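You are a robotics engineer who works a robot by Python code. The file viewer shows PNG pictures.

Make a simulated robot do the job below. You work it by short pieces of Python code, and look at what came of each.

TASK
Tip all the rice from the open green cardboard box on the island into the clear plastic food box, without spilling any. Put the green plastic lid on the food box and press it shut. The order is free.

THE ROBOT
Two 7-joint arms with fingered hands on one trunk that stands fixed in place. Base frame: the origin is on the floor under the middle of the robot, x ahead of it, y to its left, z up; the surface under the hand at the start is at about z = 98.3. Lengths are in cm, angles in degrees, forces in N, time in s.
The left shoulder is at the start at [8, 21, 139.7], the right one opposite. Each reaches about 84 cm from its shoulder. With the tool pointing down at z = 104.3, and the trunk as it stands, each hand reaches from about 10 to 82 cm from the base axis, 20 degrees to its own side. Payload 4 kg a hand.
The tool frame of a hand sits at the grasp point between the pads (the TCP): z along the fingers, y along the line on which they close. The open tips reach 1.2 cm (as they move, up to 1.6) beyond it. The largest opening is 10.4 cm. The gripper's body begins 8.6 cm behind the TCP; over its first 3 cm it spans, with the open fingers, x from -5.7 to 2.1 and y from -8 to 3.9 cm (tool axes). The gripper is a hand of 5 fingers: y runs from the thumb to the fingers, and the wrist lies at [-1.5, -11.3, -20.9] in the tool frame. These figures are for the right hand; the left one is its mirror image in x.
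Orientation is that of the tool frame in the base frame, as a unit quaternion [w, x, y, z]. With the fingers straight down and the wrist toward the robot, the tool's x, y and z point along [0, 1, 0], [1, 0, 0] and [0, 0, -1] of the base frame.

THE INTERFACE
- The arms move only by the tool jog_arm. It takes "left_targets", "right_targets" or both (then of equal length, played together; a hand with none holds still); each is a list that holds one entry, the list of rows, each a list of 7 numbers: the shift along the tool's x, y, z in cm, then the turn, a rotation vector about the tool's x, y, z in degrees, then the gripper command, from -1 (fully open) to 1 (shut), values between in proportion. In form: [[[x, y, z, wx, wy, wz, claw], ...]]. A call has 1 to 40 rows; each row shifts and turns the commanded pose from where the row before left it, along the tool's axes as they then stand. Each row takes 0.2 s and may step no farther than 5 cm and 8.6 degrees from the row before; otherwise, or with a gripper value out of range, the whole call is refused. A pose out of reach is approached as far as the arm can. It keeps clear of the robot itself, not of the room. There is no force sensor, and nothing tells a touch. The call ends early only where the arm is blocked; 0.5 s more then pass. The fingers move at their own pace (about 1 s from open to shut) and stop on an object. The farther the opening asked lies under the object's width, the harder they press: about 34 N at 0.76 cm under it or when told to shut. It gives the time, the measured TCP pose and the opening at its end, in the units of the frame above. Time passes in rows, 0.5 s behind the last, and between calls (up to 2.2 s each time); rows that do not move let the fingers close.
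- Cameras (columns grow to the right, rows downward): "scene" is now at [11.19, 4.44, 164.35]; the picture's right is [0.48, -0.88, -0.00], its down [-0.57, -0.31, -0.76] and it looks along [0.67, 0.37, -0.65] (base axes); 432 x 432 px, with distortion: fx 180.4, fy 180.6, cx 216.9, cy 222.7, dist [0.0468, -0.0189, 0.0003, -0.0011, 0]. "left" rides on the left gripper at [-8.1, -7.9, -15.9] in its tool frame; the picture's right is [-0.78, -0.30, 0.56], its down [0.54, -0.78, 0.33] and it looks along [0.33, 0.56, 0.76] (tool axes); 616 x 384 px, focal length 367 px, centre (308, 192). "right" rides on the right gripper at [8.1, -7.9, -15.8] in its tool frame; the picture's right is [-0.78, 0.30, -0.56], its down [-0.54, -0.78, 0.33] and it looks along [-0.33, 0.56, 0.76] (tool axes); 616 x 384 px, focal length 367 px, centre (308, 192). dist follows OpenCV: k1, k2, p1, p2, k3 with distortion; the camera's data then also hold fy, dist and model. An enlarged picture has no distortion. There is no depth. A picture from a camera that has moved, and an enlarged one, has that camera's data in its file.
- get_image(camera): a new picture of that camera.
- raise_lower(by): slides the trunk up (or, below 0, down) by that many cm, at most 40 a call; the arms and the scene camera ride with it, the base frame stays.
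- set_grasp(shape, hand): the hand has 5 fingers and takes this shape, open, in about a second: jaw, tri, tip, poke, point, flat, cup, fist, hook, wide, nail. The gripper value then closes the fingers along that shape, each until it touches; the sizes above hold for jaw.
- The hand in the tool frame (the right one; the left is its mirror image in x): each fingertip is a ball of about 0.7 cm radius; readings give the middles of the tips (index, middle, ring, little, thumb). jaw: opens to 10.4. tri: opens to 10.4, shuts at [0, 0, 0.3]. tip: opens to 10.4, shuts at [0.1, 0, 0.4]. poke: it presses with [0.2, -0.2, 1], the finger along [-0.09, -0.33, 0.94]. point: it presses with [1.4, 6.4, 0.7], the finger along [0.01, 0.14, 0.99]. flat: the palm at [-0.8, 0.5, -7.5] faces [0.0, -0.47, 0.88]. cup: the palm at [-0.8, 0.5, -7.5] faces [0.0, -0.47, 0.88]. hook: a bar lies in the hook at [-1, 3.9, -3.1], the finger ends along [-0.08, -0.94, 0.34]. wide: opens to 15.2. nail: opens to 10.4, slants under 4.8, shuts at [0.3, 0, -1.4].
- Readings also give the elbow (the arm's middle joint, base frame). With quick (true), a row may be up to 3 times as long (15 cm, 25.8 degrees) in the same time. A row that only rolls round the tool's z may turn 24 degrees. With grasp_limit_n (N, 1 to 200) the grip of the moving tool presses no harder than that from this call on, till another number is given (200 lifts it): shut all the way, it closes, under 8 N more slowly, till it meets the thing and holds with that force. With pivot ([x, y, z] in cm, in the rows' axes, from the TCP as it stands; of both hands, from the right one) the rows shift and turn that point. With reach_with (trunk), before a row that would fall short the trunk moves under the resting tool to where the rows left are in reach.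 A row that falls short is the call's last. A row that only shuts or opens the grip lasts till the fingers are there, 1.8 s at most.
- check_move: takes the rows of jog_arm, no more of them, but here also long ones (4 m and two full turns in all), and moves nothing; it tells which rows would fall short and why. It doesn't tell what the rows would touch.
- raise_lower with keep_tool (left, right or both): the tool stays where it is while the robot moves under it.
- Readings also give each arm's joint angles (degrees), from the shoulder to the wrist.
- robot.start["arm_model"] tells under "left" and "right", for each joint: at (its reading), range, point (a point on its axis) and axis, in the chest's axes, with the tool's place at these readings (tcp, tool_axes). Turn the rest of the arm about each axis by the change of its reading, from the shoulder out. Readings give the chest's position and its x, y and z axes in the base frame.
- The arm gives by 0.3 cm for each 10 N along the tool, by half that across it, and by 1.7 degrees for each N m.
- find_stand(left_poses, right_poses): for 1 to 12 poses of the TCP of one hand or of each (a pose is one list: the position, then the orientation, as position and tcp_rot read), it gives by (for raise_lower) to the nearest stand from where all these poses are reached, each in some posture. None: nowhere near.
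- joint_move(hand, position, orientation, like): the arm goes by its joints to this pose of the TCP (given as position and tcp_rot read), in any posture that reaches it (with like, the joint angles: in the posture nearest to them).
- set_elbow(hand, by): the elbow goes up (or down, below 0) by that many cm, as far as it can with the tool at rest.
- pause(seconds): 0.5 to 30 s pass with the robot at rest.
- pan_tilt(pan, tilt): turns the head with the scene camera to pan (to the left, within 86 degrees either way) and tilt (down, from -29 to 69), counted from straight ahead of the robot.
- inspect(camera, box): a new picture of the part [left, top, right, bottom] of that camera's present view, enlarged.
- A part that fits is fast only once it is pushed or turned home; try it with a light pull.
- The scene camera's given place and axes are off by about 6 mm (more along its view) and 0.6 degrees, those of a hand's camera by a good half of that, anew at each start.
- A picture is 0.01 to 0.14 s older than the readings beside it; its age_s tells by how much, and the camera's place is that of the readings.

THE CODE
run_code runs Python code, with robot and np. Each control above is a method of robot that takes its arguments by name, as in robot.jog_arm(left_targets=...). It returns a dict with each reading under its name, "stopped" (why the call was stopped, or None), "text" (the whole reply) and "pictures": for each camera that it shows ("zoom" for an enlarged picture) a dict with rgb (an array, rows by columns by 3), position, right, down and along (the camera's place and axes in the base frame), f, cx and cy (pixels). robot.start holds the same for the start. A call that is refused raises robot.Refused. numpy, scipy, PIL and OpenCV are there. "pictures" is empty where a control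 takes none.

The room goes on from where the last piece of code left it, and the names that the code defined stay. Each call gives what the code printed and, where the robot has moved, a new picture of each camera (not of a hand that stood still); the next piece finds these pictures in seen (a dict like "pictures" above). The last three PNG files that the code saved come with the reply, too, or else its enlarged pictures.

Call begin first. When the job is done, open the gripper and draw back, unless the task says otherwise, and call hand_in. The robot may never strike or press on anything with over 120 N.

Request:
begin()

```text
The code runs in /workdir/runs/start0.
t: 0.0
left_position: [42.44, 41.41, 135.77]
left_tcp_rot: [0.0, 0.707, 0.708, -0.001]
left_opening: 10.35
left_shape: jaw
left_fingertips: [[-0.6, 5.77, 0.28], [1.15, 5.9, 0.41], [2.84, 5.99, 0.03], [4.26, 5.69, -1.88], [0.05, -5.92, 0.19]]
left_joint angles: [88.0, 92.7, -53.7, 98.9, 90.8, -89.2, 12.2]
left_elbow: [7.35, 50.81, 139.89]
right_position: [42.32, -7.0, 139.03]
right_tcp_rot: [0.0, 0.708, 0.706, 0.0]
right_opening: 10.36
right_shape: jaw
right_fingertips: [[0.65, 5.79, 0.3], [-1.12, 5.94, 0.43], [-2.78, 5.92, -0.09], [-4.34, 5.65, -1.96], [0.01, -5.83, 0.24]]
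right_joint angles: [28.4, 108.0, -55.4, 106.5, -100.1, 110.5, -105.5]
right_elbow: [32.69, -36.22, 147.83]
trunk travel left (down, up): [-77.2, 6.8]
chest position: [0.41, 0.09, 139.59]
chest axes: [[1.0, 0.0004, -0.0021], [-0.0004, 1.0, -0.001], [0.0021, 0.001, 1.0]]
head pan, tilt: [28.6, 40.2]
at 0 s; pictures: scene, right, left
```

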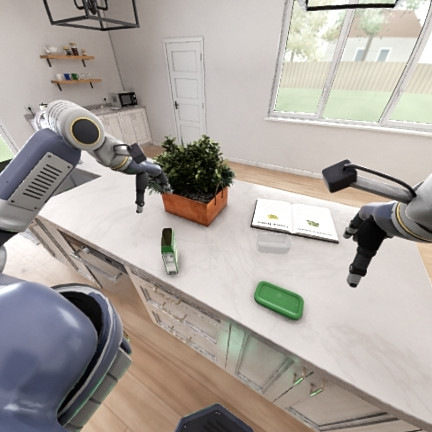

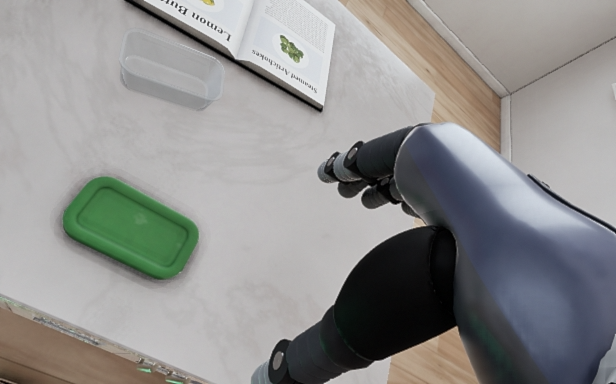

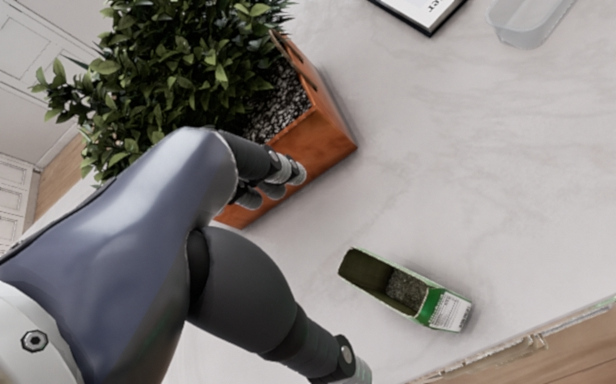

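```python
import json
print(robot.start.keys())
for k,v in robot.start['pictures'].items():
    print(k,{a:(b if a!='rgb' else b.shape) for a,b in v.items()})
print(robot.start['arm_model'])
from PIL import Image
a=robot.inspect(camera='scene',box=[135,210,210,285])
print(a['text'])
Z1=a['pictures']['zoom']
b=robot.inspect(camera='scene',box=[230,215,340,325]);Z2=b['pictures']['zoom']
c=robot.inspect(camera='left',box=[320,220,490,350]);Z3=c['pictures']['zoom']
print({a:(b if a!='rgb' else b.shape) for a,b in Z3.items()})
```

```text
dict_keys(['stopped', 'text', 't', 'left_position', 'left_tcp_rot', 'left_opening', 'left_shape', 'left_fingertips', 'left_joint angles', 'left_elbow', 'right_position', 'right_tcp_rot', 'right_opening', 'right_shape', 'right_fingertips', 'right_joint angles', 'right_elbow', 'trunk travel left (down, up)', 'chest position', 'chest axes', 'head pan, tilt', 'pictures', 'arm_model'])
scene {'position': array([ 11.19,   4.44, 164.35]), 'right': array([ 4.795e-01, -8.775e-01, -2.000e-04]), 'down': array([-0.5684, -0.3104, -0.7619]), 'along': array([ 0.6686,  0.3655, -0.6476]), 'f': 180.4, 'cx': 216.9, 'cy': 222.7, 'fy': 180.6, 'dist': array([ 0.0468, -0.0189,  0.0003, -0.0011,  0.    ]), 'model': 'radial', 'age_s': 0.05, 'rgb': (432, 432, 3)}
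right {'position': array([ 34.44,   1.06, 154.83]), 'right': array([ 0.296 , -0.7766,  0.5562]), 'down': array([-0.7777, -0.534 , -0.3317]), 'along': array([ 0.5546, -0.3343, -0.762 ]), 'f': 367.4, 'cx': 308.0, 'cy': 192.0, 'age_s': 0.041, 'rgb': (384, 616, 3)}
left {'position': array([ 34.59,  33.28, 151.78]), 'right': array([-0.2944, -0.778 , -0.5549]), 'down': array([-0.7781,  0.5322, -0.3335]), 'along': array([ 0.5549,  0.3337, -0.7621]), 'f': 367.4, 'cx': 308.0, 'cy': 192.0, 'age_s': 0.032, 'rgb': (384, 616, 3)}
{'left': {'at': [87.98, 92.73, -53.66, 98.92, 90.83, -89.18, 12.23], 'range': [[-107.0, 107.0], [-66.0, 124.0], [-147.0, 147.0], [2.0, 147.0], [-164.0, 164.0], [-115.0, 115.0], [-172.0, 172.0]], 'point': [[7.69, 20.86, 7.05], [7.7, 20.86, 0.05], [8.02, 29.85, 0.49], [7.15, 50.92, 0.32], [14.39, 46.94, 5.6], [30.46, 42.63, 17.41], [34.69, 42.64, 11.83]], 'axis': [[-0.0021, -0.001, 1.0], [0.9994, -0.0353, 0.0021], [-0.0351, -0.9982, -0.0487], [0.5953, 0.0183, -0.8033], [-0.7875, 0.2113, -0.5789], [-0.1678, -0.9774, -0.1285], [-0.6042, -0.001, 0.7968]], 'slides': [False, False, False, False, False, False, False], 'tcp': [41.87, 41.15, -3.48], 'tool_axes': [[-0.001, 1.0, 0.0005], [1.0, 0.001, 0.003], [0.003, 0.0005, -1.0]]}, 'right': {'at': [28.42, 108.04, -55.37, 106.49, -100.11, 110.46, -105.53], 'range': [[-107.0, 107.0], [-66.0, 124.0], [-147.0, 147.0], [2.0, 147.0], [-164.0, 164.0], [-115.0, 115.0], [-172.0, 172.0]], 'point': [[7.69, -21.14, 7.01], [7.7, -21.14, 0.01], [15.22, -25.21, 2.8], [32.3, -36.33, 8.25], [30.45, -27.26, 11.49], [30.22, -8.86, 20.28], [34.46, -8.85, 14.7]], 'axis': [[0.0021, 0.001, -1.0], [-0.4759, -0.8795, -0.0019], [0.8356, -0.4528, 0.311], [-0.4962, -0.3794, 0.7809], [-0.0113, 0.9022, 0.4311], [-0.7675, 0.2685, -0.582], [0.6044, 0.0009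, -0.7967]], 'slides': [False, False, False, False, False, False, False], 'tcp': [41.64, -7.33, -0.6], 'tool_axes': [[0.0002, 1.0, 0.0012], [1.0, -0.0002, 0.0033], [0.0033, 0.0012, -1.0]]}}
5.80 times; it has an f, cx and cy of its own
{'position': array([ 34.59,  33.28, 151.78]), 'right': array([-0.2944, -0.778 , -0.5549]), 'down': array([-0.7781,  0.5322, -0.3335]), 'along': array([ 0.5549,  0.3337, -0.7621]), 'f': 1085.4, 'cx': 21.5, 'cy': -82.7, 'age_s': 0.032, 'rgb': (384, 616, 3)}
at 0 s; pictures: 002_zoom.png, 003_zoom.png, 004_zoom.png
```

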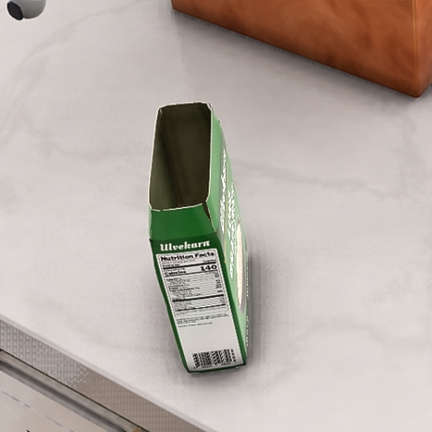

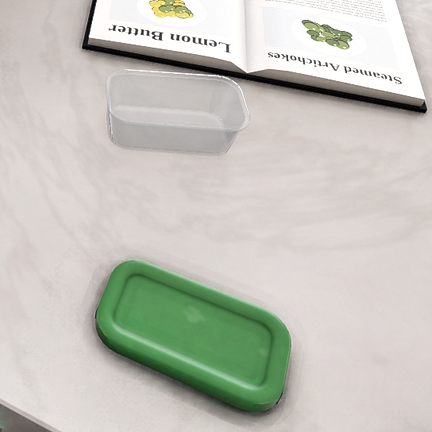

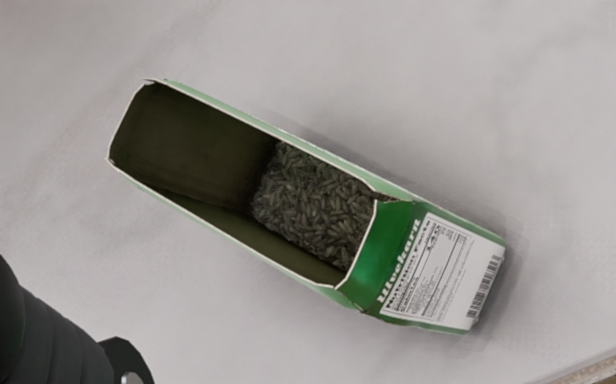

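```python
import numpy as np, cv2
from scipy.spatial.transform import Rotation as Rot
def ray(p,u,v):
    if 'dist' in p and p.get('dist') is not None:
        K=np.array([[p['f'],0,p['cx']],[0,p.get('fy',p['f']),p['cy']],[0,0,1]])
        x,y=cv2.undistortPoints(np.array([[[u,v]]],float),K,np.array(p['dist']))[0,0]
    else:
        x=(u-p['cx'])/p['f'];y=(v-p['cy'])/p['f']
    d=np.array(p['along'])+x*np.array(p['right'])+y*np.array(p['down'])
    return np.array(p['position'],float),d/np.linalg.norm(d)
def onz(p,u,v,z):
    o,d=ray(p,u,v);return o+d*(z-o[2])/d[2]
def tri(*obs):
    A=np.zeros((3,3));b=np.zeros(3);rs=[]
    for p,u,v in obs:
        o,d=ray(p,u,v);M=np.eye(3)-np.outer(d,d);A+=M;b+=M@o;rs.append((o,d))
    X=np.linalg.solve(A,b)
    return X,[round(float(np.linalg.norm(np.cross(X-o,d))),2) for o,d in rs]
def proj(p,X):
    X=np.atleast_2d(np.array(X,float))-np.array(p['position'])
    c=np.stack([X@np.array(p['right']),X@np.array(p['down']),X@np.array(p['along'])],1)
    if 'dist' in p and p.get('dist') is not None:
        K=np.array([[p['f'],0,p['cx']],[0,p.get('fy',p['f']),p['cy']],[0,0,1]])
        return cv2.projectPoints(c,np.zeros(3),np.zeros(3),K,np.array(p['dist']))[0][:,0]
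    return np.stack([p['cx']+p['f']*c[:,0]/c[:,2],p['cy']+p['f']*c[:,1]/c[:,2]],1)
def zoom(cam,box):
    return robot.inspect(camera=cam,box=[int(b) for b in box])['pictures']['zoom']
np.set_printoptions(precision=2,suppress=True)
Z4=zoom('right',[90,15,250,115])
Z5=zoom('right',[40,165,230,285])
Z6=zoom('left',[470,0,590,75])
```

```text
at 0 s; pictures: 005_zoom.png, 006_zoom.png, 007_zoom.png
```

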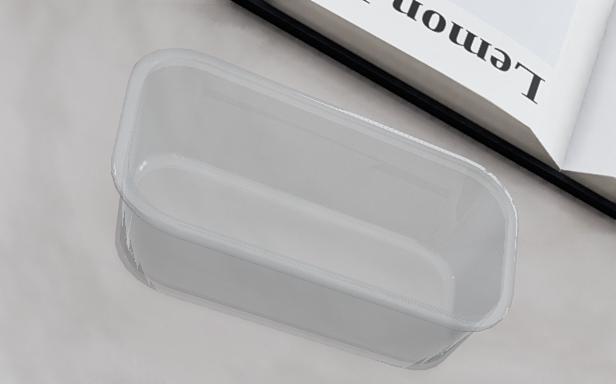

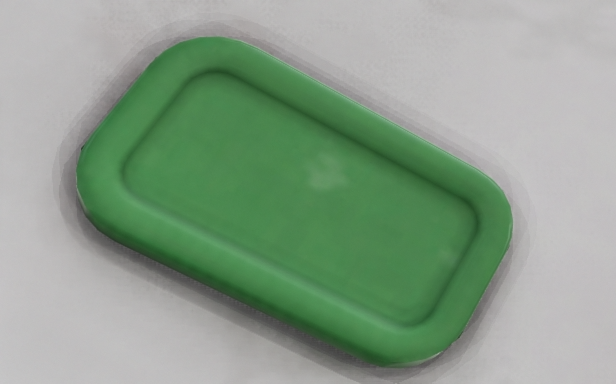

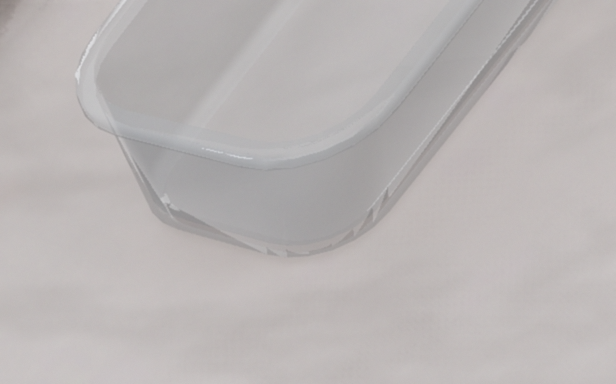

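```python
pts={'farL':((160,107),(108,158)),'farR':((209,103),(150,80)),'nearL':((149,209),(336,288)),'nearR':((203,204),(376,201)),
'foldL':((150,238),(358,311)),'foldR':((216,233),(424,203)),'botL':((190,371),(468,333)),'botR':((243,364),(505,245)),
'labelTL':((156,252),(381,314)),'labelTR':((218,247),(428,212))}
for k,(a,b) in pts.items():
    print(k,*tri((Z1,*a),(Z3,*b)))
def ortho(p,z,xr,yr,s=20):
    # picture: up = +x, left = +y
    xs=np.arange(xr[1],xr[0],-1/s);ys=np.arange(yr[1],yr[0],-1/s)
    X,Y=np.meshgrid(xs,ys,indexing='ij')
    P=np.stack([X.ravel(),Y.ravel(),np.full(X.size,z)],1)
    uv=proj(p,P).reshape(X.shape+(2,)).astype(np.float32)
    im=cv2.remap(np.ascontiguousarray(p['rgb']),uv[...,0],uv[...,1],cv2.INTER_CUBIC)
    return im
def grid(im,xr,yr,s,step=5):
    im=im.copy()
    for x in range(int(np.ceil(xr[0]/step))*step,int(xr[1])+1,step):
        r=int(round((xr[1]-x)*s));cv2.line(im,(0,r),(im.shape[1],r),(255,0,0),1);cv2.putText(im,str(x),(2,r-2),0,0.4,(0,0,255),1)
    for y in range(int(np.ceil(yr[0]/step))*step,int(yr[1])+1,step):
        c=int(round((yr[1]-y)*s));cv2.line(im,(c,0),(c,im.shape[0]),(255,0,0),1);cv2.putText(im,str(y),(c+2,12),0,0.4,(0,0,255),1)
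    return im
def save(im,n): Image.fromarray(im).save(n)
S0=robot.start['pictures']
xr=(25,115);yr=(-30,90)
save(grid(ortho(S0['scene'],98.3,xr,yr,7),xr,yr,7,10),'o1.png')
xr=(35,85);yr=(-10,30)
save(np.hstack([grid(ortho(Z2,98.3,xr,yr,12),xr,yr,12),grid(ortho(S0['right'],98.3,xr,yr,12),xr,yr,12)]),'o2.png')
```

```text
farL [ 49.52  50.21 114.17] [0.49, 0.49]
farR [ 51.27  47.15 114.54] [0.48, 0.48]
nearL [ 41.58  44.08 114.27] [0.49, 0.49]
nearR [ 43.59  41.49 114.17] [0.39, 0.39]
foldL [ 41.17  44.4  111.64] [0.42, 0.42]
foldR [ 43.24  40.46 112.3 ] [0.44, 0.44]
botL [40.95 44.18 96.95] [0.38, 0.38]
botR [43.41 40.88 97.19] [0.58, 0.58]
labelTL [ 40.93  43.93 110.75] [0.4, 0.4]
labelTR [ 43.33  40.76 110.6 ] [0.39, 0.39]
at 0 s; pictures: o1.png, o2.png
```

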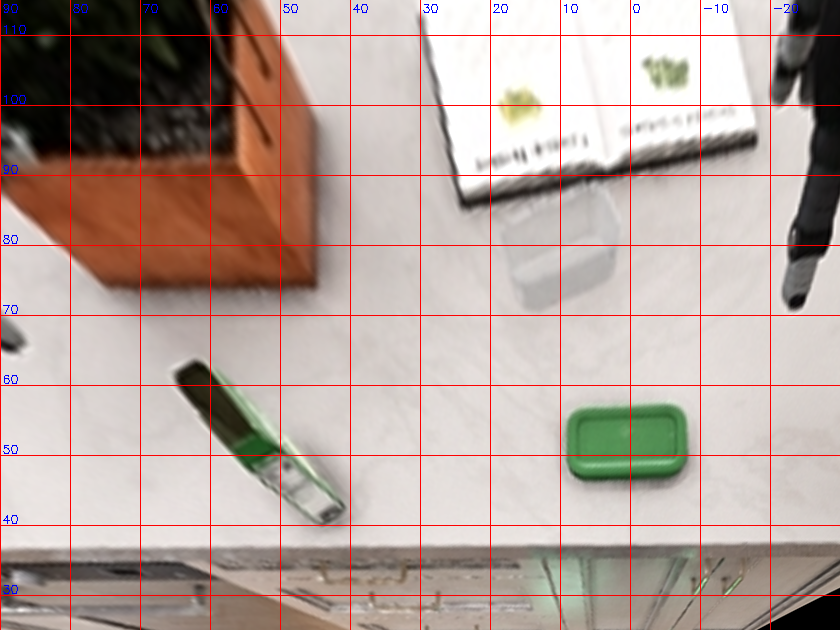

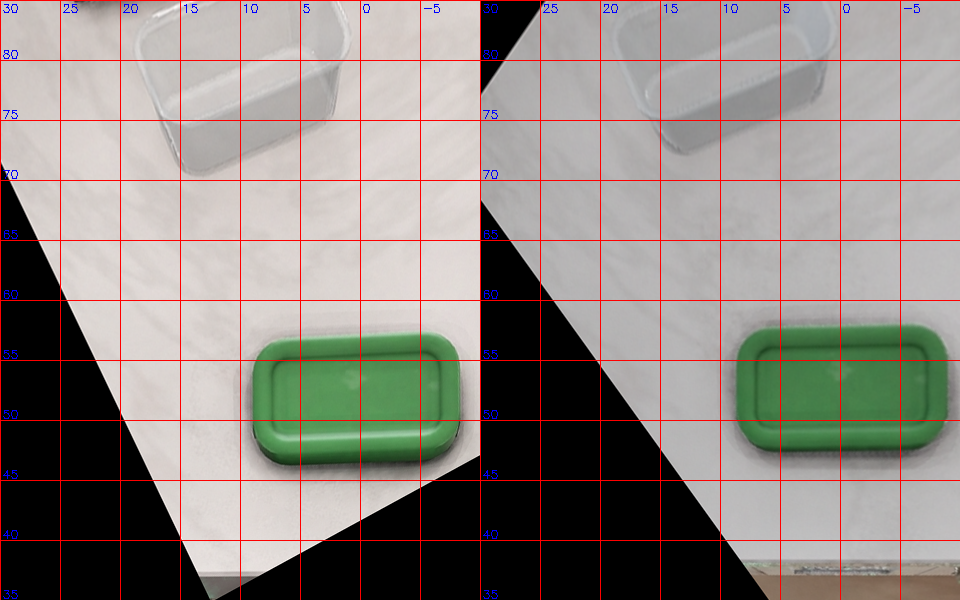

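```python
from scipy.optimize import least_squares
ST=dict(robot.start)
GR={'left':-1.0,'right':-1.0}
def upd(r):
    for k,v in r.items():
        if k not in('pictures','text'): ST[k]=v
    if r.get('stopped'): print('STOPPED:',r['stopped'])
    return r
def q2R(q): return Rot.from_quat([q[1],q[2],q[3],q[0]]).as_matrix()
def R2q(R):
    q=Rot.from_matrix(R).as_quat();return [float(q[3]),float(q[0]),float(q[1]),float(q[2])]
def pose(h): return np.array(ST[h+'_position'],float),q2R(ST[h+'_tcp_rot'])
def Ryz(y,z):
    z=np.array(z,float);z/=np.linalg.norm(z);y=np.array(y,float);y-=z*(y@z);y/=np.linalg.norm(y)
    return np.stack([np.cross(y,z),y,z],1)
def rv(axis,deg):
    a=np.array(axis,float);return Rot.from_rotvec(a/np.linalg.norm(a)*np.radians(deg)).as_matrix()
def rows_from(p,R,poses,g):
    rows=[]
    for i,(p2,R2) in enumerate(poses):
        d=R.T@(np.array(p2)-p);w=np.degrees(Rot.from_matrix(R.T@R2).as_rotvec())
        rows.append([float(x) for x in d]+[float(x) for x in w]+[float(g if np.isscalar(g) else g[i])]);p,R=np.array(p2,float),R2
    return rows
def interp(p,R,p2,R2,v=3.0,w=6.0,ease=True):
    p2=np.array(p2,float);rvv=Rot.from_matrix(R.T@R2).as_rotvec()
    n=max(np.linalg.norm(p2-p)/v,np.degrees(np.linalg.norm(rvv))/w,1e-6)
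    if ease and n>2:
        n=int(np.ceil(n))+2;ws=np.ones(n);ws[0]=ws[-1]=1/3;ws[1]=ws[-2]=2/3;ts=np.cumsum(ws)/ws.sum()
    else:
        n=int(np.ceil(n));ts=np.arange(1,n+1)/n
    return [(p+(p2-p)*t,R@Rot.from_rotvec(rvv*t).as_matrix()) for t in ts]
def play(h,rows,**kw):
    r=None
    for i in range(0,len(rows),40):
        r=upd(robot.jog_arm(**{h+'_targets':[rows[i:i+40]]},**kw))
        if r.get('stopped'): break
    GR[h]=rows[-1][6]
    return r
def show(h):
    p,R=pose(h);print(h,'t',ST['t'],'p',p,'y',R[:,1],'z',R[:,2],'open',ST[h+'_opening'],'q',ST[h+'_joint angles'],'elbow',ST[h+'_elbow'],'chest',ST['chest position'])
def move(h,p2,R2=None,g=None,v=3.0,w=6.0,**kw):
    p,R=pose(h)
    if R2 is None:R2=R
    if g is None:g=GR[h]
    r=play(h,rows_from(p,R,interp(p,R,p2,R2,v,w),g),**kw)
    pp,RR=pose(h)
    print('err',pp-np.array(p2),np.degrees(Rot.from_matrix(RR@R2.T).as_rotvec()));show(h)
    return r
AM=robot.start['arm_model']
def fk(h,q,chest=None,full=False):
    m=AM[h];R=np.eye(3);t=np.zeros(3);pts=[]
    for i in range(7):
        a=np.array(m['axis'][i]);a=a/np.linalg.norm(a);P=np.array(m['point'][i])
        pts.append(R@P+t)
        Ri=Rot.from_rotvec(a*np.radians(q[i]-m['at'][i])).as_matrix()
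        t=t+R@(P-Ri@P);R=R@Ri
    C=np.array(ST['chest axes']).T;c=np.array(ST['chest position'] if chest is None else chest)
    p=C@(R@np.array(m['tcp'])+t)+c;RR=C@R@np.array(m['tool_axes']).T
    if full:return p,RR,[C@x+c for x in pts]
    return p,RR
def ik(h,p,R,q0,chest=None,reg=0.01):
    rg=np.array(AM[h]['range']);q0=np.clip(q0,rg[:,0]+3.1,rg[:,1]-3.1)
    def f(q):
        pp,RR=fk(h,q,chest);return np.r_[pp-p,np.degrees(Rot.from_matrix(RR@R.T).as_rotvec())*0.5,reg*(q-q0)]
    s=least_squares(f,q0,bounds=(rg[:,0]+3,rg[:,1]-3),max_nfev=60)
    return s.x,np.linalg.norm(s.fun[:6])
for h in('left','right'):
    p,R,pts=fk(h,ST[h+'_joint angles'],full=True);print(p,pose(h)[0],np.array(pts))
# pour poses
def pourpose(lip,az,tilt,up=8.5,inw=6.5,pitch=0):
    d=np.array([np.cos(np.radians(az)),np.sin(np.radians(az)),0]);y=np.cross([0,0,1],d)
    R0=Ryz(y,d);Rt=rv(y,tilt)
    p=np.array(lip)+Rt@(-d*inw-np.array([0,0,up]))
    return p,Rt@rv(y,pitch)@R0
for lip in([75,11,107],[71,13,107],[56,22,107]):
  for tilts in ([60,90,120],[60,90,120,135],[60,90,120,150]):
    ps=[]
    for t in tilts:
        p,R=pourpose(lip,-70,t);ps.append([float(x) for x in p]+R2q(R))
    print(lip,tilts,robot.find_stand(left_poses=ps)['text'])
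```

```text
[ 42.24  41.29 135.94] [ 42.44  41.41 135.77] [[  8.11  20.96 146.6 ]
 [  8.1   20.95 139.6 ]
 [  8.42  29.94 140.03]
 [  7.53  51.01 139.83]
 [ 14.79  47.05 145.1 ]
 [ 30.9   42.78 156.87]
 [ 35.11  42.79 151.28]]
[ 42.04  -7.23 138.87] [ 42.32  -7.   139.03] [[  8.12 -21.04 146.6 ]
 [  8.12 -21.05 139.6 ]
 [ 15.65 -25.11 142.38]
 [ 32.75 -36.21 147.79]
 [ 30.9  -27.14 151.02]
 [ 30.69  -8.73 159.79]
 [ 34.91  -8.73 154.2 ]]
[75, 11, 107] [60, 90, 120] by: None
[75, 11, 107] [60, 90, 120, 135] by: None
[75, 11, 107] [60, 90, 120, 150] by: None
[71, 13, 107] [60, 90, 120] by: 0.0
[71, 13, 107] [60, 90, 120, 135] by: None
[71, 13, 107] [60, 90, 120, 150] by: None
[56, 22, 107] [60, 90, 120] by: 0.0
[56, 22, 107] [60, 90, 120, 135] by: 0.0
[56, 22, 107] [60, 90, 120, 150] by: -10.0
at 0 s; pictures: scene
```

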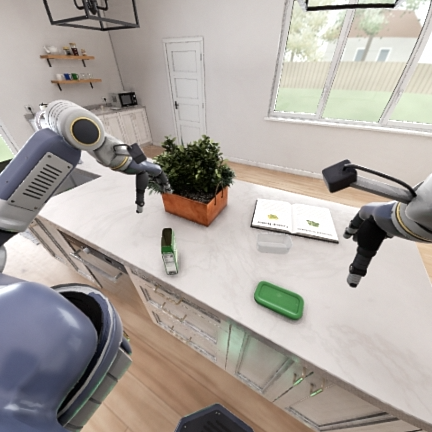

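```python
RD=Ryz([1,0,0],[0,0,-1])
r=move('right',[42,-9,122],RD)
A1=robot.get_image(camera='right')['pictures']['right']
uv=proj(A1,[52,0.2,99])[0];print(uv)
A1lid=zoom('right',[max(0,uv[0]-160),max(0,uv[1]-100),uv[0]+160,min(384,uv[1]+100)])
uv=proj(A1,[76,8,101])[0];print(uv)
r=move('right',[62,-3,122],RD)
A2=robot.get_image(camera='right')['pictures']['right']
uv=proj(A2,[76,8,101])[0];print(uv)
A2box=zoom('right',[max(0,uv[0]-144),max(0,uv[1]-90),uv[0]+144,min(384,uv[1]+90)])
save(A1['rgb'],'a1.png');save(A1lid['rgb'],'a1lid.png');save(A2box['rgb'],'a2box.png')
```

```text
err [-0.11 -0.13  0.  ] [-0.16  0.   -0.16]
right t 2.6 p [ 41.89  -9.13 122.  ] y [ 1. -0.  0.] z [-0. -0. -1.] open 10.38 q [37.5, 96.2, -84.4, 123.8, -118.7, 88.9, -93.3] elbow [30.79, -40.88, 142.61] chest [0.29, 0.13, 139.62]
[146.41 175.57]
[193.3    1.03]
err [-0.31  0.11 -0.08] [0.   0.16 0.49]
right t 5.0 p [ 61.69  -2.89 121.92] y [ 1.    0.01 -0.  ] z [-0. -0. -1.] open 10.38 q [16.2, 94.3, -87.9, 74.4, -118.3, 74.0, -118.4] elbow [36.46, -31.41, 141.67] chest [0.38, 0.26, 139.2]
[158.24 132.69]
at 5 s; pictures: scene, right, a1.png, a1lid.png, a2box.png
```

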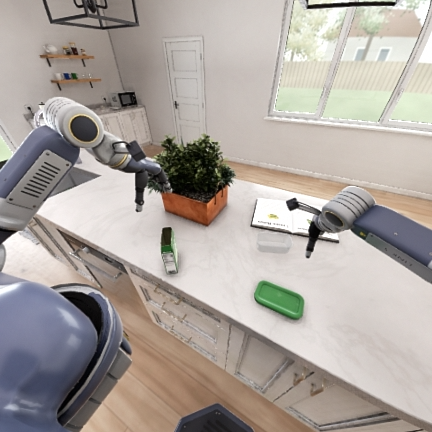

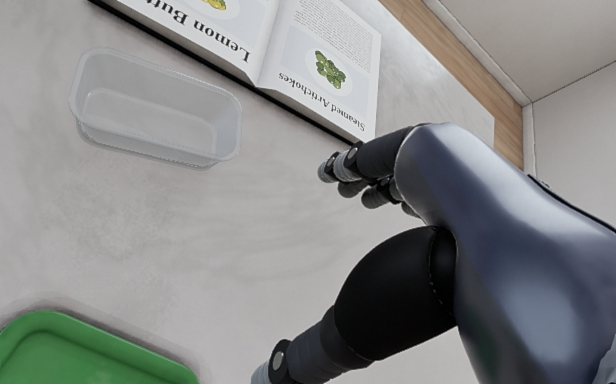

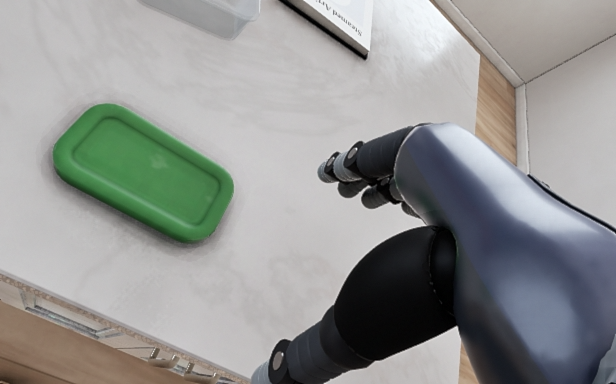

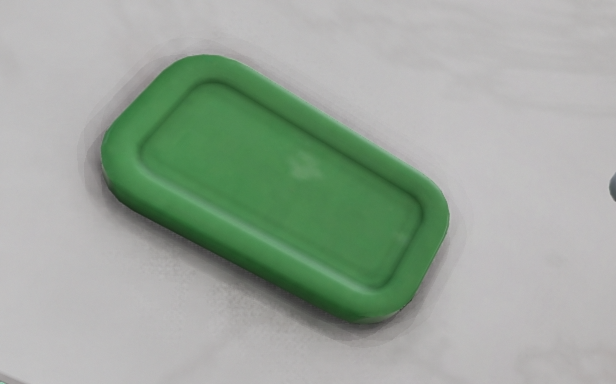

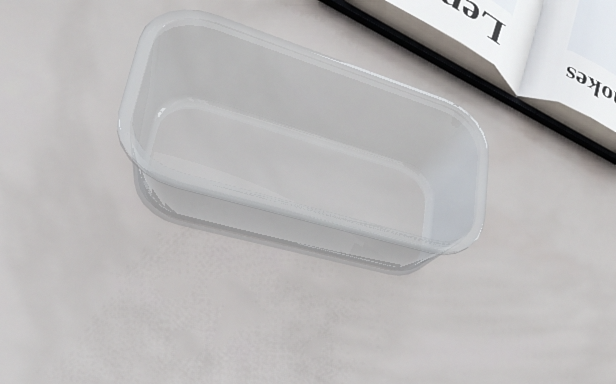

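```python
def sdf(P,cx,cy,th,L,W,r):
    c,s=np.cos(np.radians(th)),np.sin(np.radians(th))
    a=(P[:,0]-cx)*c+(P[:,1]-cy)*s;b=-(P[:,0]-cx)*s+(P[:,1]-cy)*c
    qx=np.abs(a)-(L/2-r);qy=np.abs(b)-(W/2-r)
    return np.hypot(np.maximum(qx,0),np.maximum(qy,0))+np.minimum(np.maximum(qx,qy),0)-r
def rr(cx,cy,z,th,L,W,r,n=10):
    P=[]
    for k,(sx,sy) in enumerate([(1,1),(-1,1),(-1,-1),(1,-1)]):
        for a in np.linspace(k*90,k*90+90,n):
            P.append([sx*(L/2-r)+r*np.cos(np.radians(a)),sy*(W/2-r)+r*np.sin(np.radians(a)),0])
    return np.array(P)@rv([0,0,1],th).T+[cx,cy,z]
def overlay(p,curves,k=2,enh=False):
    im=p['rgb'].copy()
    if enh:
        g=im.astype(float);m=np.median(g,axis=(0,1));im=np.clip((g-m)*3+140,0,255).astype(np.uint8)
    im=cv2.resize(im,None,fx=k,fy=k,interpolation=cv2.INTER_CUBIC)
    cols=[(255,0,0),(0,0,255),(255,0,255),(255,160,0),(0,200,200)]
    for i,c in enumerate(curves):
        uv=(proj(p,c)+0.5)*k-0.5
        cv2.polylines(im,[np.round(uv*16).astype(np.int32)],True,cols[i%5],1,cv2.LINE_AA,4)
    return im
obs=[(A2box,[(190,10),(160,16),(143,35),(130,80),(119,125),(122,150),(137,168),(440,254),(462,251),(478,237),(484,210),(488,160),(483,130),(468,110),(440,94),(350,60),(250,25)]),
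(Z4,[(175,48),(148,53),(133,70),(122,120),(112,165),(116,192),(135,213),(465,331),(490,328),(507,308),(516,270),(519,225),(512,198),(495,176),(460,155),(340,107),(230,62)]),
(Z6,[(120,0),(90,42),(77,75),(80,105),(100,127),(140,143),(210,159),(270,168),(320,161),(370,135),(410,90),(480,10)])]
def fitrr(obs,x0,free=None):
    x0=np.array(x0,float);free=list(range(7)) if free is None else free
    def f(y):
        x=x0.copy();x[free]=y
        return np.concatenate([sdf(np.array([onz(p,u,v,x[2]) for u,v in pts]),x[0],x[1],*x[3:]) for p,pts in obs])
    s=least_squares(f,x0[free],loss='soft_l1',f_scale=0.1);x=x0.copy();x[free]=s.x
    return x,np.sqrt(np.mean(s.fun**2))
print(fitrr(obs,[76,8,104,110,16,8.5,2]))
print(fitrr(obs[:2],[76,8,104,110,16,8.5,2]))
FB=fitrr(obs[:2],[76,8,104,110,16,8.5,2])[0]
save(overlay(A2box,[rr(*FB)],enh=True),'f1.png');save(overlay(Z6,[rr(*FB)],enh=True),'f2.png')
# table height from stains / book
print('book corner',tri((S0['right'],322,110),(A1,364,59)))
print('lid spot',tri((Z5,324,173),(A1lid,303,166)))
print('lid spot',tri((Z5,324,173),(A1lid,303,166),(Z2,193,316)))
```

```text
(array([ 77.89,   8.73, 103.27, 114.  ,  16.75,   9.91,   2.93]), np.float64(0.20548650460565268))
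(array([ 77.45,   8.67, 103.99, 113.04,  16.4 ,   9.55,   2.69]), np.float64(0.0725847382198898))
book corner (array([ 97.69, -19.84,  97.8 ]), [0.03, 0.03])
lid spot (array([ 53.29,   0.07, 100.64]), [0.02, 0.02])
lid spot (array([55.21,  0.18, 95.82]), [0.29, 0.53, 0.35])
at 5 s; pictures: f1.png, f2.png
```

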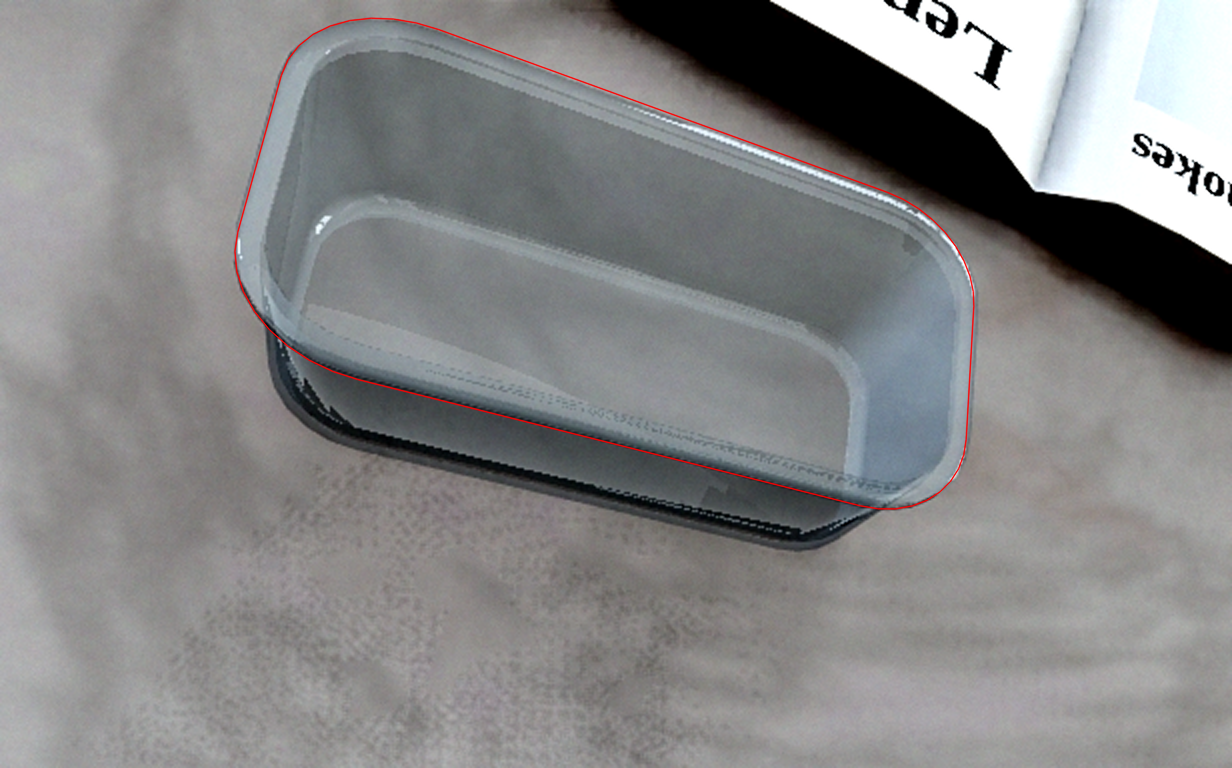

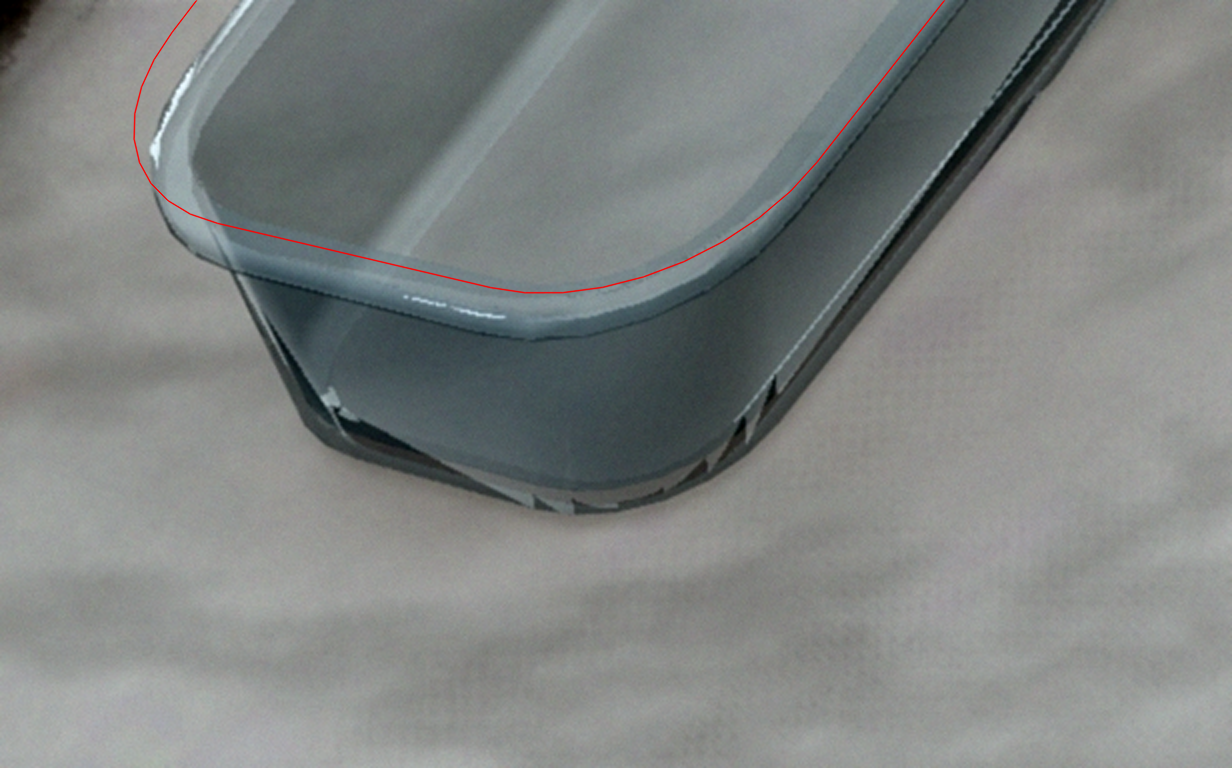

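```python
CAL=[]
def snap(cam,tiles=False):
    p=robot.get_image(camera=cam)['pictures'][cam];CAL.append((cam,p));return p
for c in('left','right','scene'): CAL.append((c,S0[c]))
CAL+= [('right',A1),('right',A2)]
Rz=lambda a:rv([0,0,1],a)
views=[([60,0,124],Rz(45)@RD),([62,5,122],Rz(75)@RD),([55,-2,120],Rz(45)@rv([0,1,0],-25)@RD),([58,10,124],Rz(0)@RD),([50,-2,124],rv([0,1,0],20)@RD)]
ims=[]
for p,R in views:
    move('right',p,R,v=4,w=8);ims.append(snap('right')['rgb'])
ims.append(snap('scene')['rgb'][:384].repeat(1,1))
ims[-1]=np.pad(ims[-1],((0,0),(0,616-432),(0,0)))
save(np.vstack([np.hstack(ims[i:i+2]) for i in(0,2,4)]),'v.png')
```

```text
err [0.09 0.02 0.16] [ 0.19 -0.45 -0.54]
right t 7.5 p [ 60.09   0.02 124.16] y [0.71 0.7  0.01] z [ 0.01  0.   -1.  ] open 10.38 q [21.2, 95.6, -86.7, 71.8, -90.8, 57.5, -172.2] elbow [34.85, -33.58, 142.51] chest [0.46, 0.19, 139.83]
err [-1.91 -4.96  2.14] [  0.43  -0.29 -30.64]
right t 7.8 p [ 60.09   0.04 124.14] y [0.71 0.7  0.01] z [ 0.01  0.01 -1.  ] open 10.38 q [21.1, 95.5, -86.7, 71.8, -90.8, 57.5, -172.1] elbow [34.85, -33.58, 142.51] chest [0.48, 0.21, 139.83]
err [-0.08 -0.05 -0.16] [-0.29 -0.06  0.16]
right t 9.3 p [ 54.92  -2.05 119.84] y [0.64 0.64 0.42] z [ 0.3   0.3  -0.91] open 10.38 q [44.2, 78.9, -92.9, 101.5, -124.2, 30.1, -154.5] elbow [27.72, -43.24, 134.04] chest [0.22, 0.11, 139.7]
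err [-0.05  0.06  0.  ] [ 0.24  0.4  -0.08]
right t 11.6 p [ 57.95  10.06 124.  ] y [ 1.   -0.   -0.01] z [-0.01  0.   -1.  ] open 10.38 q [-5.3, 91.7, -80.8, 64.5, -126.6, 85.4, -111.5] elbow [38.11, -20.0, 140.37] chest [0.36, 0.25, 139.67]
err [ 0.03 -0.05  0.12] [-0.22 -0.14 -0.29]
right t 13.3 p [ 50.03  -2.05 124.12] y [ 0.94 -0.01 -0.34] z [-0.34 -0.   -0.94] open 10.38 q [15.3, 90.0, -73.0, 82.2, -108.6, 99.5, -117.0] elbow [36.2, -30.91, 138.64] chest [0.19, 0.16, 139.45]
at 13 s; pictures: scene, right, v.png
```

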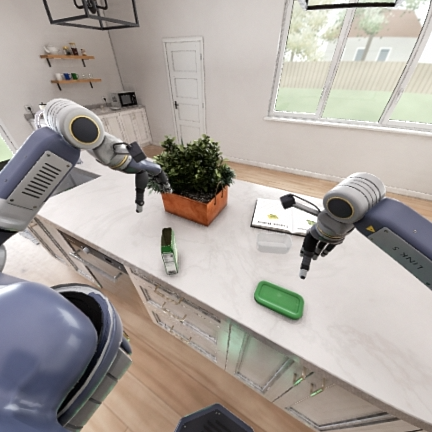

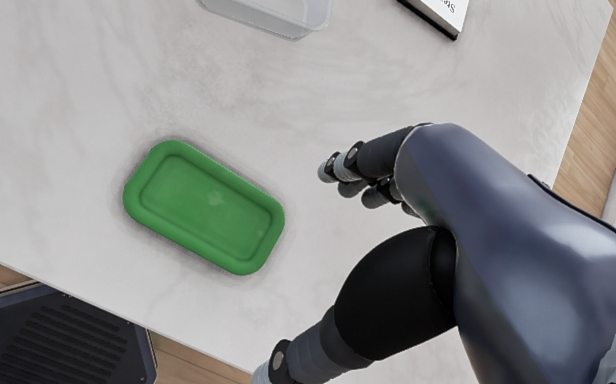

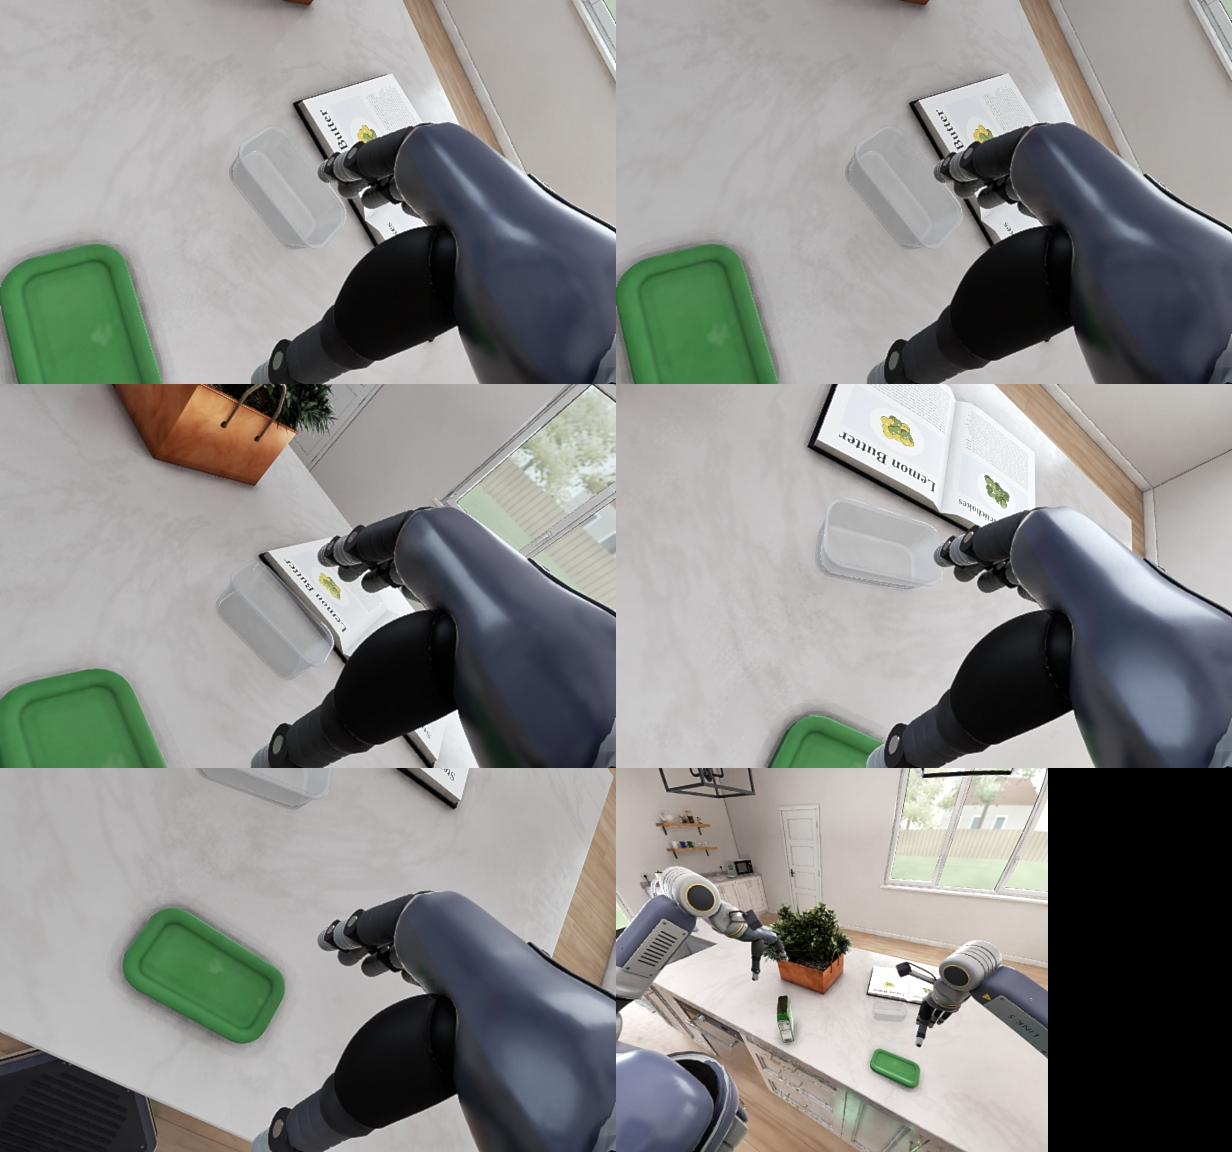

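```python
move('right',[45,-22,128],RD,v=4,w=8);snap('right')
views=[([45,30,132],RD),([50,14,126],Rz(-20)@RD),([55,12,124],Rz(-50)@RD),([52,22,124],Rz(-70)@RD),([48,26,130],Rz(-10)@rv([0,1,0],15)@RD),([38,42,130],RD)]
ims=[]
for p,R in views:
    move('left',p,R,v=4,w=8);ims.append(snap('left')['rgb'])
save(np.vstack([np.hstack(ims[i:i+2]) for i in(0,2,4)]),'v.png')
```

```text
err [-0.03  0.09 -0.26] [0.16 0.   0.16]
right t 15.3 p [ 44.97 -21.91 127.74] y [1. 0. 0.] z [-0.  0. -1.] open 10.38 q [60.3, 83.8, -62.8, 118.8, -113.1, 94.4, -129.8] elbow [21.32, -47.84, 135.42] chest [0.19, 0.07, 139.58]
err [0.   0.08 0.02] [-0.08  0.08  0.08]
left t 17.6 p [ 45.    30.08 132.02] y [ 1.  0. -0.] z [-0. -0. -1.] open 10.35 q [76.1, 94.3, -61.1, 111.2, 82.9, -85.2, 35.6] elbow [13.88, 50.56, 140.96] chest [0.24, 0.04, 139.55]
err [-0.11 -0.03 -0.15] [0.28 0.2  0.05]
left t 19.6 p [ 49.89  13.97 125.85] y [ 0.94 -0.34 -0.  ] z [-0.  0. -1.] open 10.38 q [49.3, 91.3, -74.1, 107.0, 73.0, -75.7, 38.7] elbow [26.26, 45.1, 139.68] chest [0.35, 0.07, 139.4]
err [ 0.07 -0.01  0.33] [ 0.12 -0.32 -0.38]
left t 21.1 p [ 55.07  11.99 124.33] y [ 0.64 -0.77  0.  ] z [ 0.01  0.   -1.  ] open 10.38 q [42.5, 85.2, -73.2, 86.7, 88.6, -69.5, -8.0] elbow [28.52, 42.57, 136.63] chest [0.32, -0.12, 139.61]
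err [ 0.04 -0.14 -0.19] [-0.32 -0.17  0.04]
left t 22.5 p [ 52.04  21.86 123.81] y [ 0.34 -0.94  0.01] z [ 0.   -0.01 -1.  ] open 10.38 q [53.6, 80.9, -67.4, 80.7, 103.0, -83.6, -43.7] elbow [23.64, 45.82, 133.98] chest [0.3, 0.02, 139.37]
err [0.03 0.02 0.08] [ 0.17  0.16 -0.01]
left t 25.0 p [ 48.03  26.02 130.08] y [ 0.95 -0.17 -0.26] z [-0.26  0.05 -0.97] open 10.38 q [60.0, 100.4, -70.0, 94.1, 92.2, -89.4, 26.5] elbow [21.23, 47.55, 143.92] chest [0.33, 0.06, 139.38]
err [-0.17  0.07 -0.16] [-0.32  0.16  0.  ]
left t 27.0 p [ 37.83  42.07 129.84] y [ 1. -0. -0.] z [-0.   -0.01 -1.  ] open 10.38 q [98.7, 81.5, -57.7, 110.2, 87.1, -86.7, 8.4] elbow [1.89, 49.82, 134.67] chest [0.31, 0.09, 140.02]
at 27 s; pictures: scene, right, left, v.png
```

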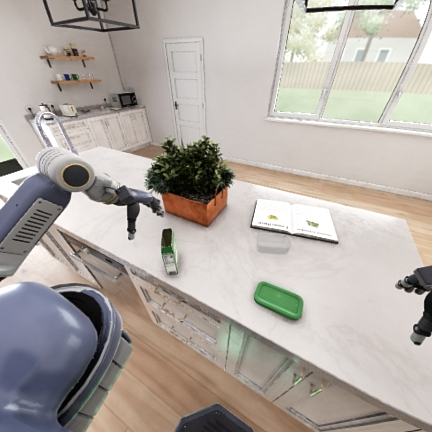

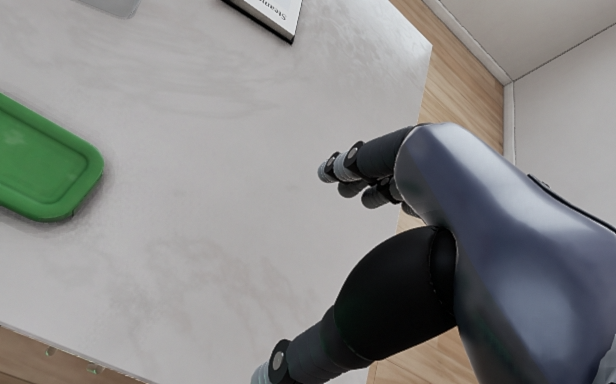

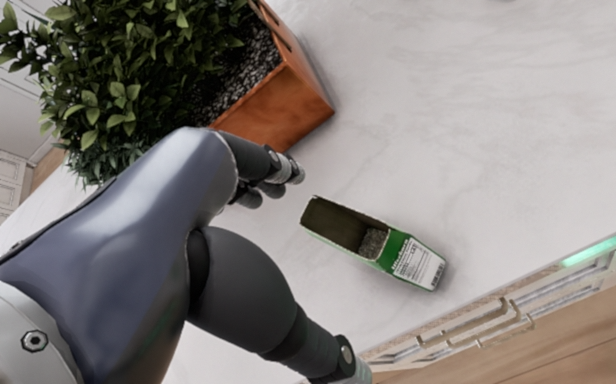

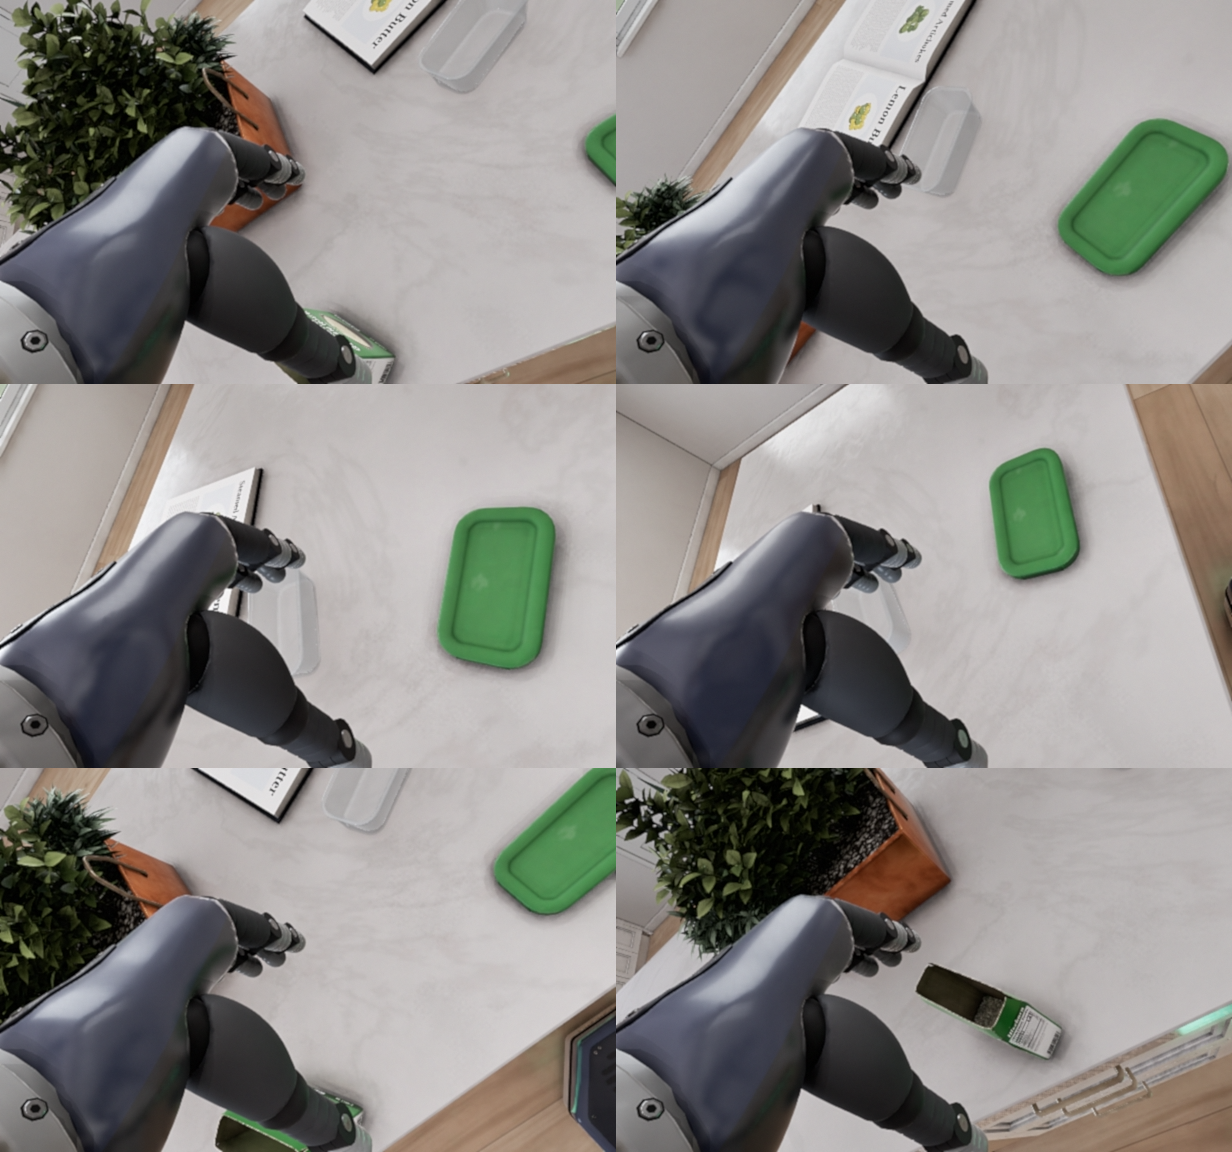

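```python
Lb=zoom('left',[290,180,470,305]);save(Lb['rgb'],'lb.png')
def handmask(cam):
    m=np.full((384,616),255,np.uint8)
    poly=np.array([(305,150),(420,112),(465,115),(540,165),(616,205),(616,384),(240,384),(250,350),(325,300),(330,260),(385,225),(345,212),(305,185)])
    if cam=='left':poly=poly*[-1,1]+[620,0]
    cv2.fillPoly(m,[poly.astype(np.int32)],0);return cv2.erode(m,np.ones((9,9),np.uint8))
xr=(39,100);yr=(-40,60);s=8
def prep(cam,p,z=98.3):
    o=ortho(p,z,xr,yr,s).astype(np.float32)
    m=handmask(cam) if cam!='scene' and p['f']<400 else np.full(p['rgb'].shape[:2],255,np.uint8)
    q=dict(p);q['rgb']=m;mo=ortho(q,z,xr,yr,s)>250
    g=o.mean(2);sat=o.max(2)-o.min(2)
    ok=mo&(sat<25)&(g>130)&(g<228)
    ok=cv2.erode(ok.astype(np.uint8),np.ones((13,13),np.uint8))>0
    X,Y=np.meshgrid(np.arange(xr[1],xr[0],-1/s),np.arange(yr[1],yr[0],-1/s),indexing='ij')
    ok&=~((X>68)&(Y>-5)&(Y<24))&~((X>84)&(Y>-24)&(Y<34))&~((X>44)&(X<61)&(abs(Y)<12))
    hp=cv2.GaussianBlur(g,(0,0),1.2)-cv2.GaussianBlur(g,(0,0),7)
    return hp,ok
HC=[(c,p) for c,p in CAL if c!='scene']
PR=[prep(c,p) for c,p in HC]
M=[];H=24;S=14
for i in range(len(HC)):
  for j in range(i+1,len(HC)):
    (a,ma),(b,mb)=PR[i],PR[j];n=0
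    for r in range(H+S,a.shape[0]-H-S,24):
      for c in range(H+S,a.shape[1]-H-S,24):
        if not(ma[r-H:r+H,c-H:c+H].all() and mb[r-H-6:r+H+6,c-H-6:c+H+6].all()):continue
        res=cv2.matchTemplate(b[r-H-S:r+H+S,c-H-S:c+H+S],a[r-H:r+H,c-H:c+H],cv2.TM_CCOEFF_NORMED)
        _,mx,_,(u,v)=cv2.minMaxLoc(res)
        if mx<0.7 or min(u,v)<1 or max(u,v)>2*S-1:continue
        du=0.5*(res[v,u-1]-res[v,u+1])/(res[v,u-1]-2*mx+res[v,u+1]);dv=0.5*(res[v-1,u]-res[v+1,u])/(res[v-1,u]-2*mx+res[v+1,u])
        Pa=[xr[1]-r/s,yr[1]-c/s,98.3];Pb=[xr[1]-(r+v+dv-S)/s,yr[1]-(c+u+du-S)/s,98.3]
        M.append((i,j,*proj(HC[i][1],Pa)[0],*proj(HC[j][1],Pb)[0]));n+=1
M=np.array(M);print(len(M),len(HC))
import collections
print(collections.Counter([(HC[int(m[0])][0],HC[int(m[1])][0]) for m in M]))
def corr(p,x):
    q=dict(p);B=np.stack([p['right'],p['down'],p['along']],1)
    q['position']=np.array(p['position'])+B@x[:3];B2=B@Rot.from_rotvec(np.radians(x[3:6])).as_matrix()
    q['right'],q['down'],q['along']=B2.T;return q
def onzv(p,uv,z):
    d=np.array(p['along'])+((uv[:,0]-p['cx'])/p['f'])[:,None]*np.array(p['right'])+((uv[:,1]-p['cy'])/p['f'])[:,None]*np.array(p['down'])
    o=np.array(p['position']);return o+d*((z-o[2])/d[:,2])[:,None]
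def fcal(x):
    off={'left':x[:6],'right':x[6:12]};z=x[12];per=x[13:].reshape(-1,6)
    ps=[corr(p,off[c]+per[k]) for k,(c,p) in enumerate(HC)]
    A=np.zeros((len(M),3));B=A.copy()
    for k,p in enumerate(ps):
        m=M[:,0]==k;A[m]=onzv(p,M[m,2:4],z);m=M[:,1]==k;B[m]=onzv(p,M[m,4:6],z)
    return np.r_[(A-B)[:,:2].ravel()/0.1,x[:12]/0.35,(z-98.3)/0.2,(per/[.06,.06,.06,.1,.1,.1]).ravel()]
x0=np.r_[np.zeros(12),98.3,np.zeros(6*len(HC))]
print('before',np.median(abs(fcal(x0)[:2*len(M)]))*0.1)
sol=least_squares(fcal,x0,loss='soft_l1',max_nfev=30)
print('after',np.median(abs(sol.fun[:2*len(M)]))*0.1);print(sol.x[:13]);print(sol.x[13:].reshape(-1,6).std(0))
print(np.sqrt(np.diag(np.linalg.inv(sol.jac.T@sol.jac)))[:13])
```

```text
1138 16
Counter({('right', 'left'): 470, ('left', 'left'): 342, ('right', 'right'): 211, ('left', 'right'): 115})
before 0.17293668745015012
after 0.028130257768885336
[ 0.02 -0.21 -0.64 -0.19 -0.05 -0.06 -0.4  -0.21  0.1  -0.17  0.06 -0.19
 98.59]
[0.03 0.04 0.04 0.07 0.06 0.04]
[0.12 0.12 0.13 0.11 0.11 0.11 0.13 0.1  0.13 0.11 0.11 0.1  0.15]
at 27 s; pictures: lb.png
```

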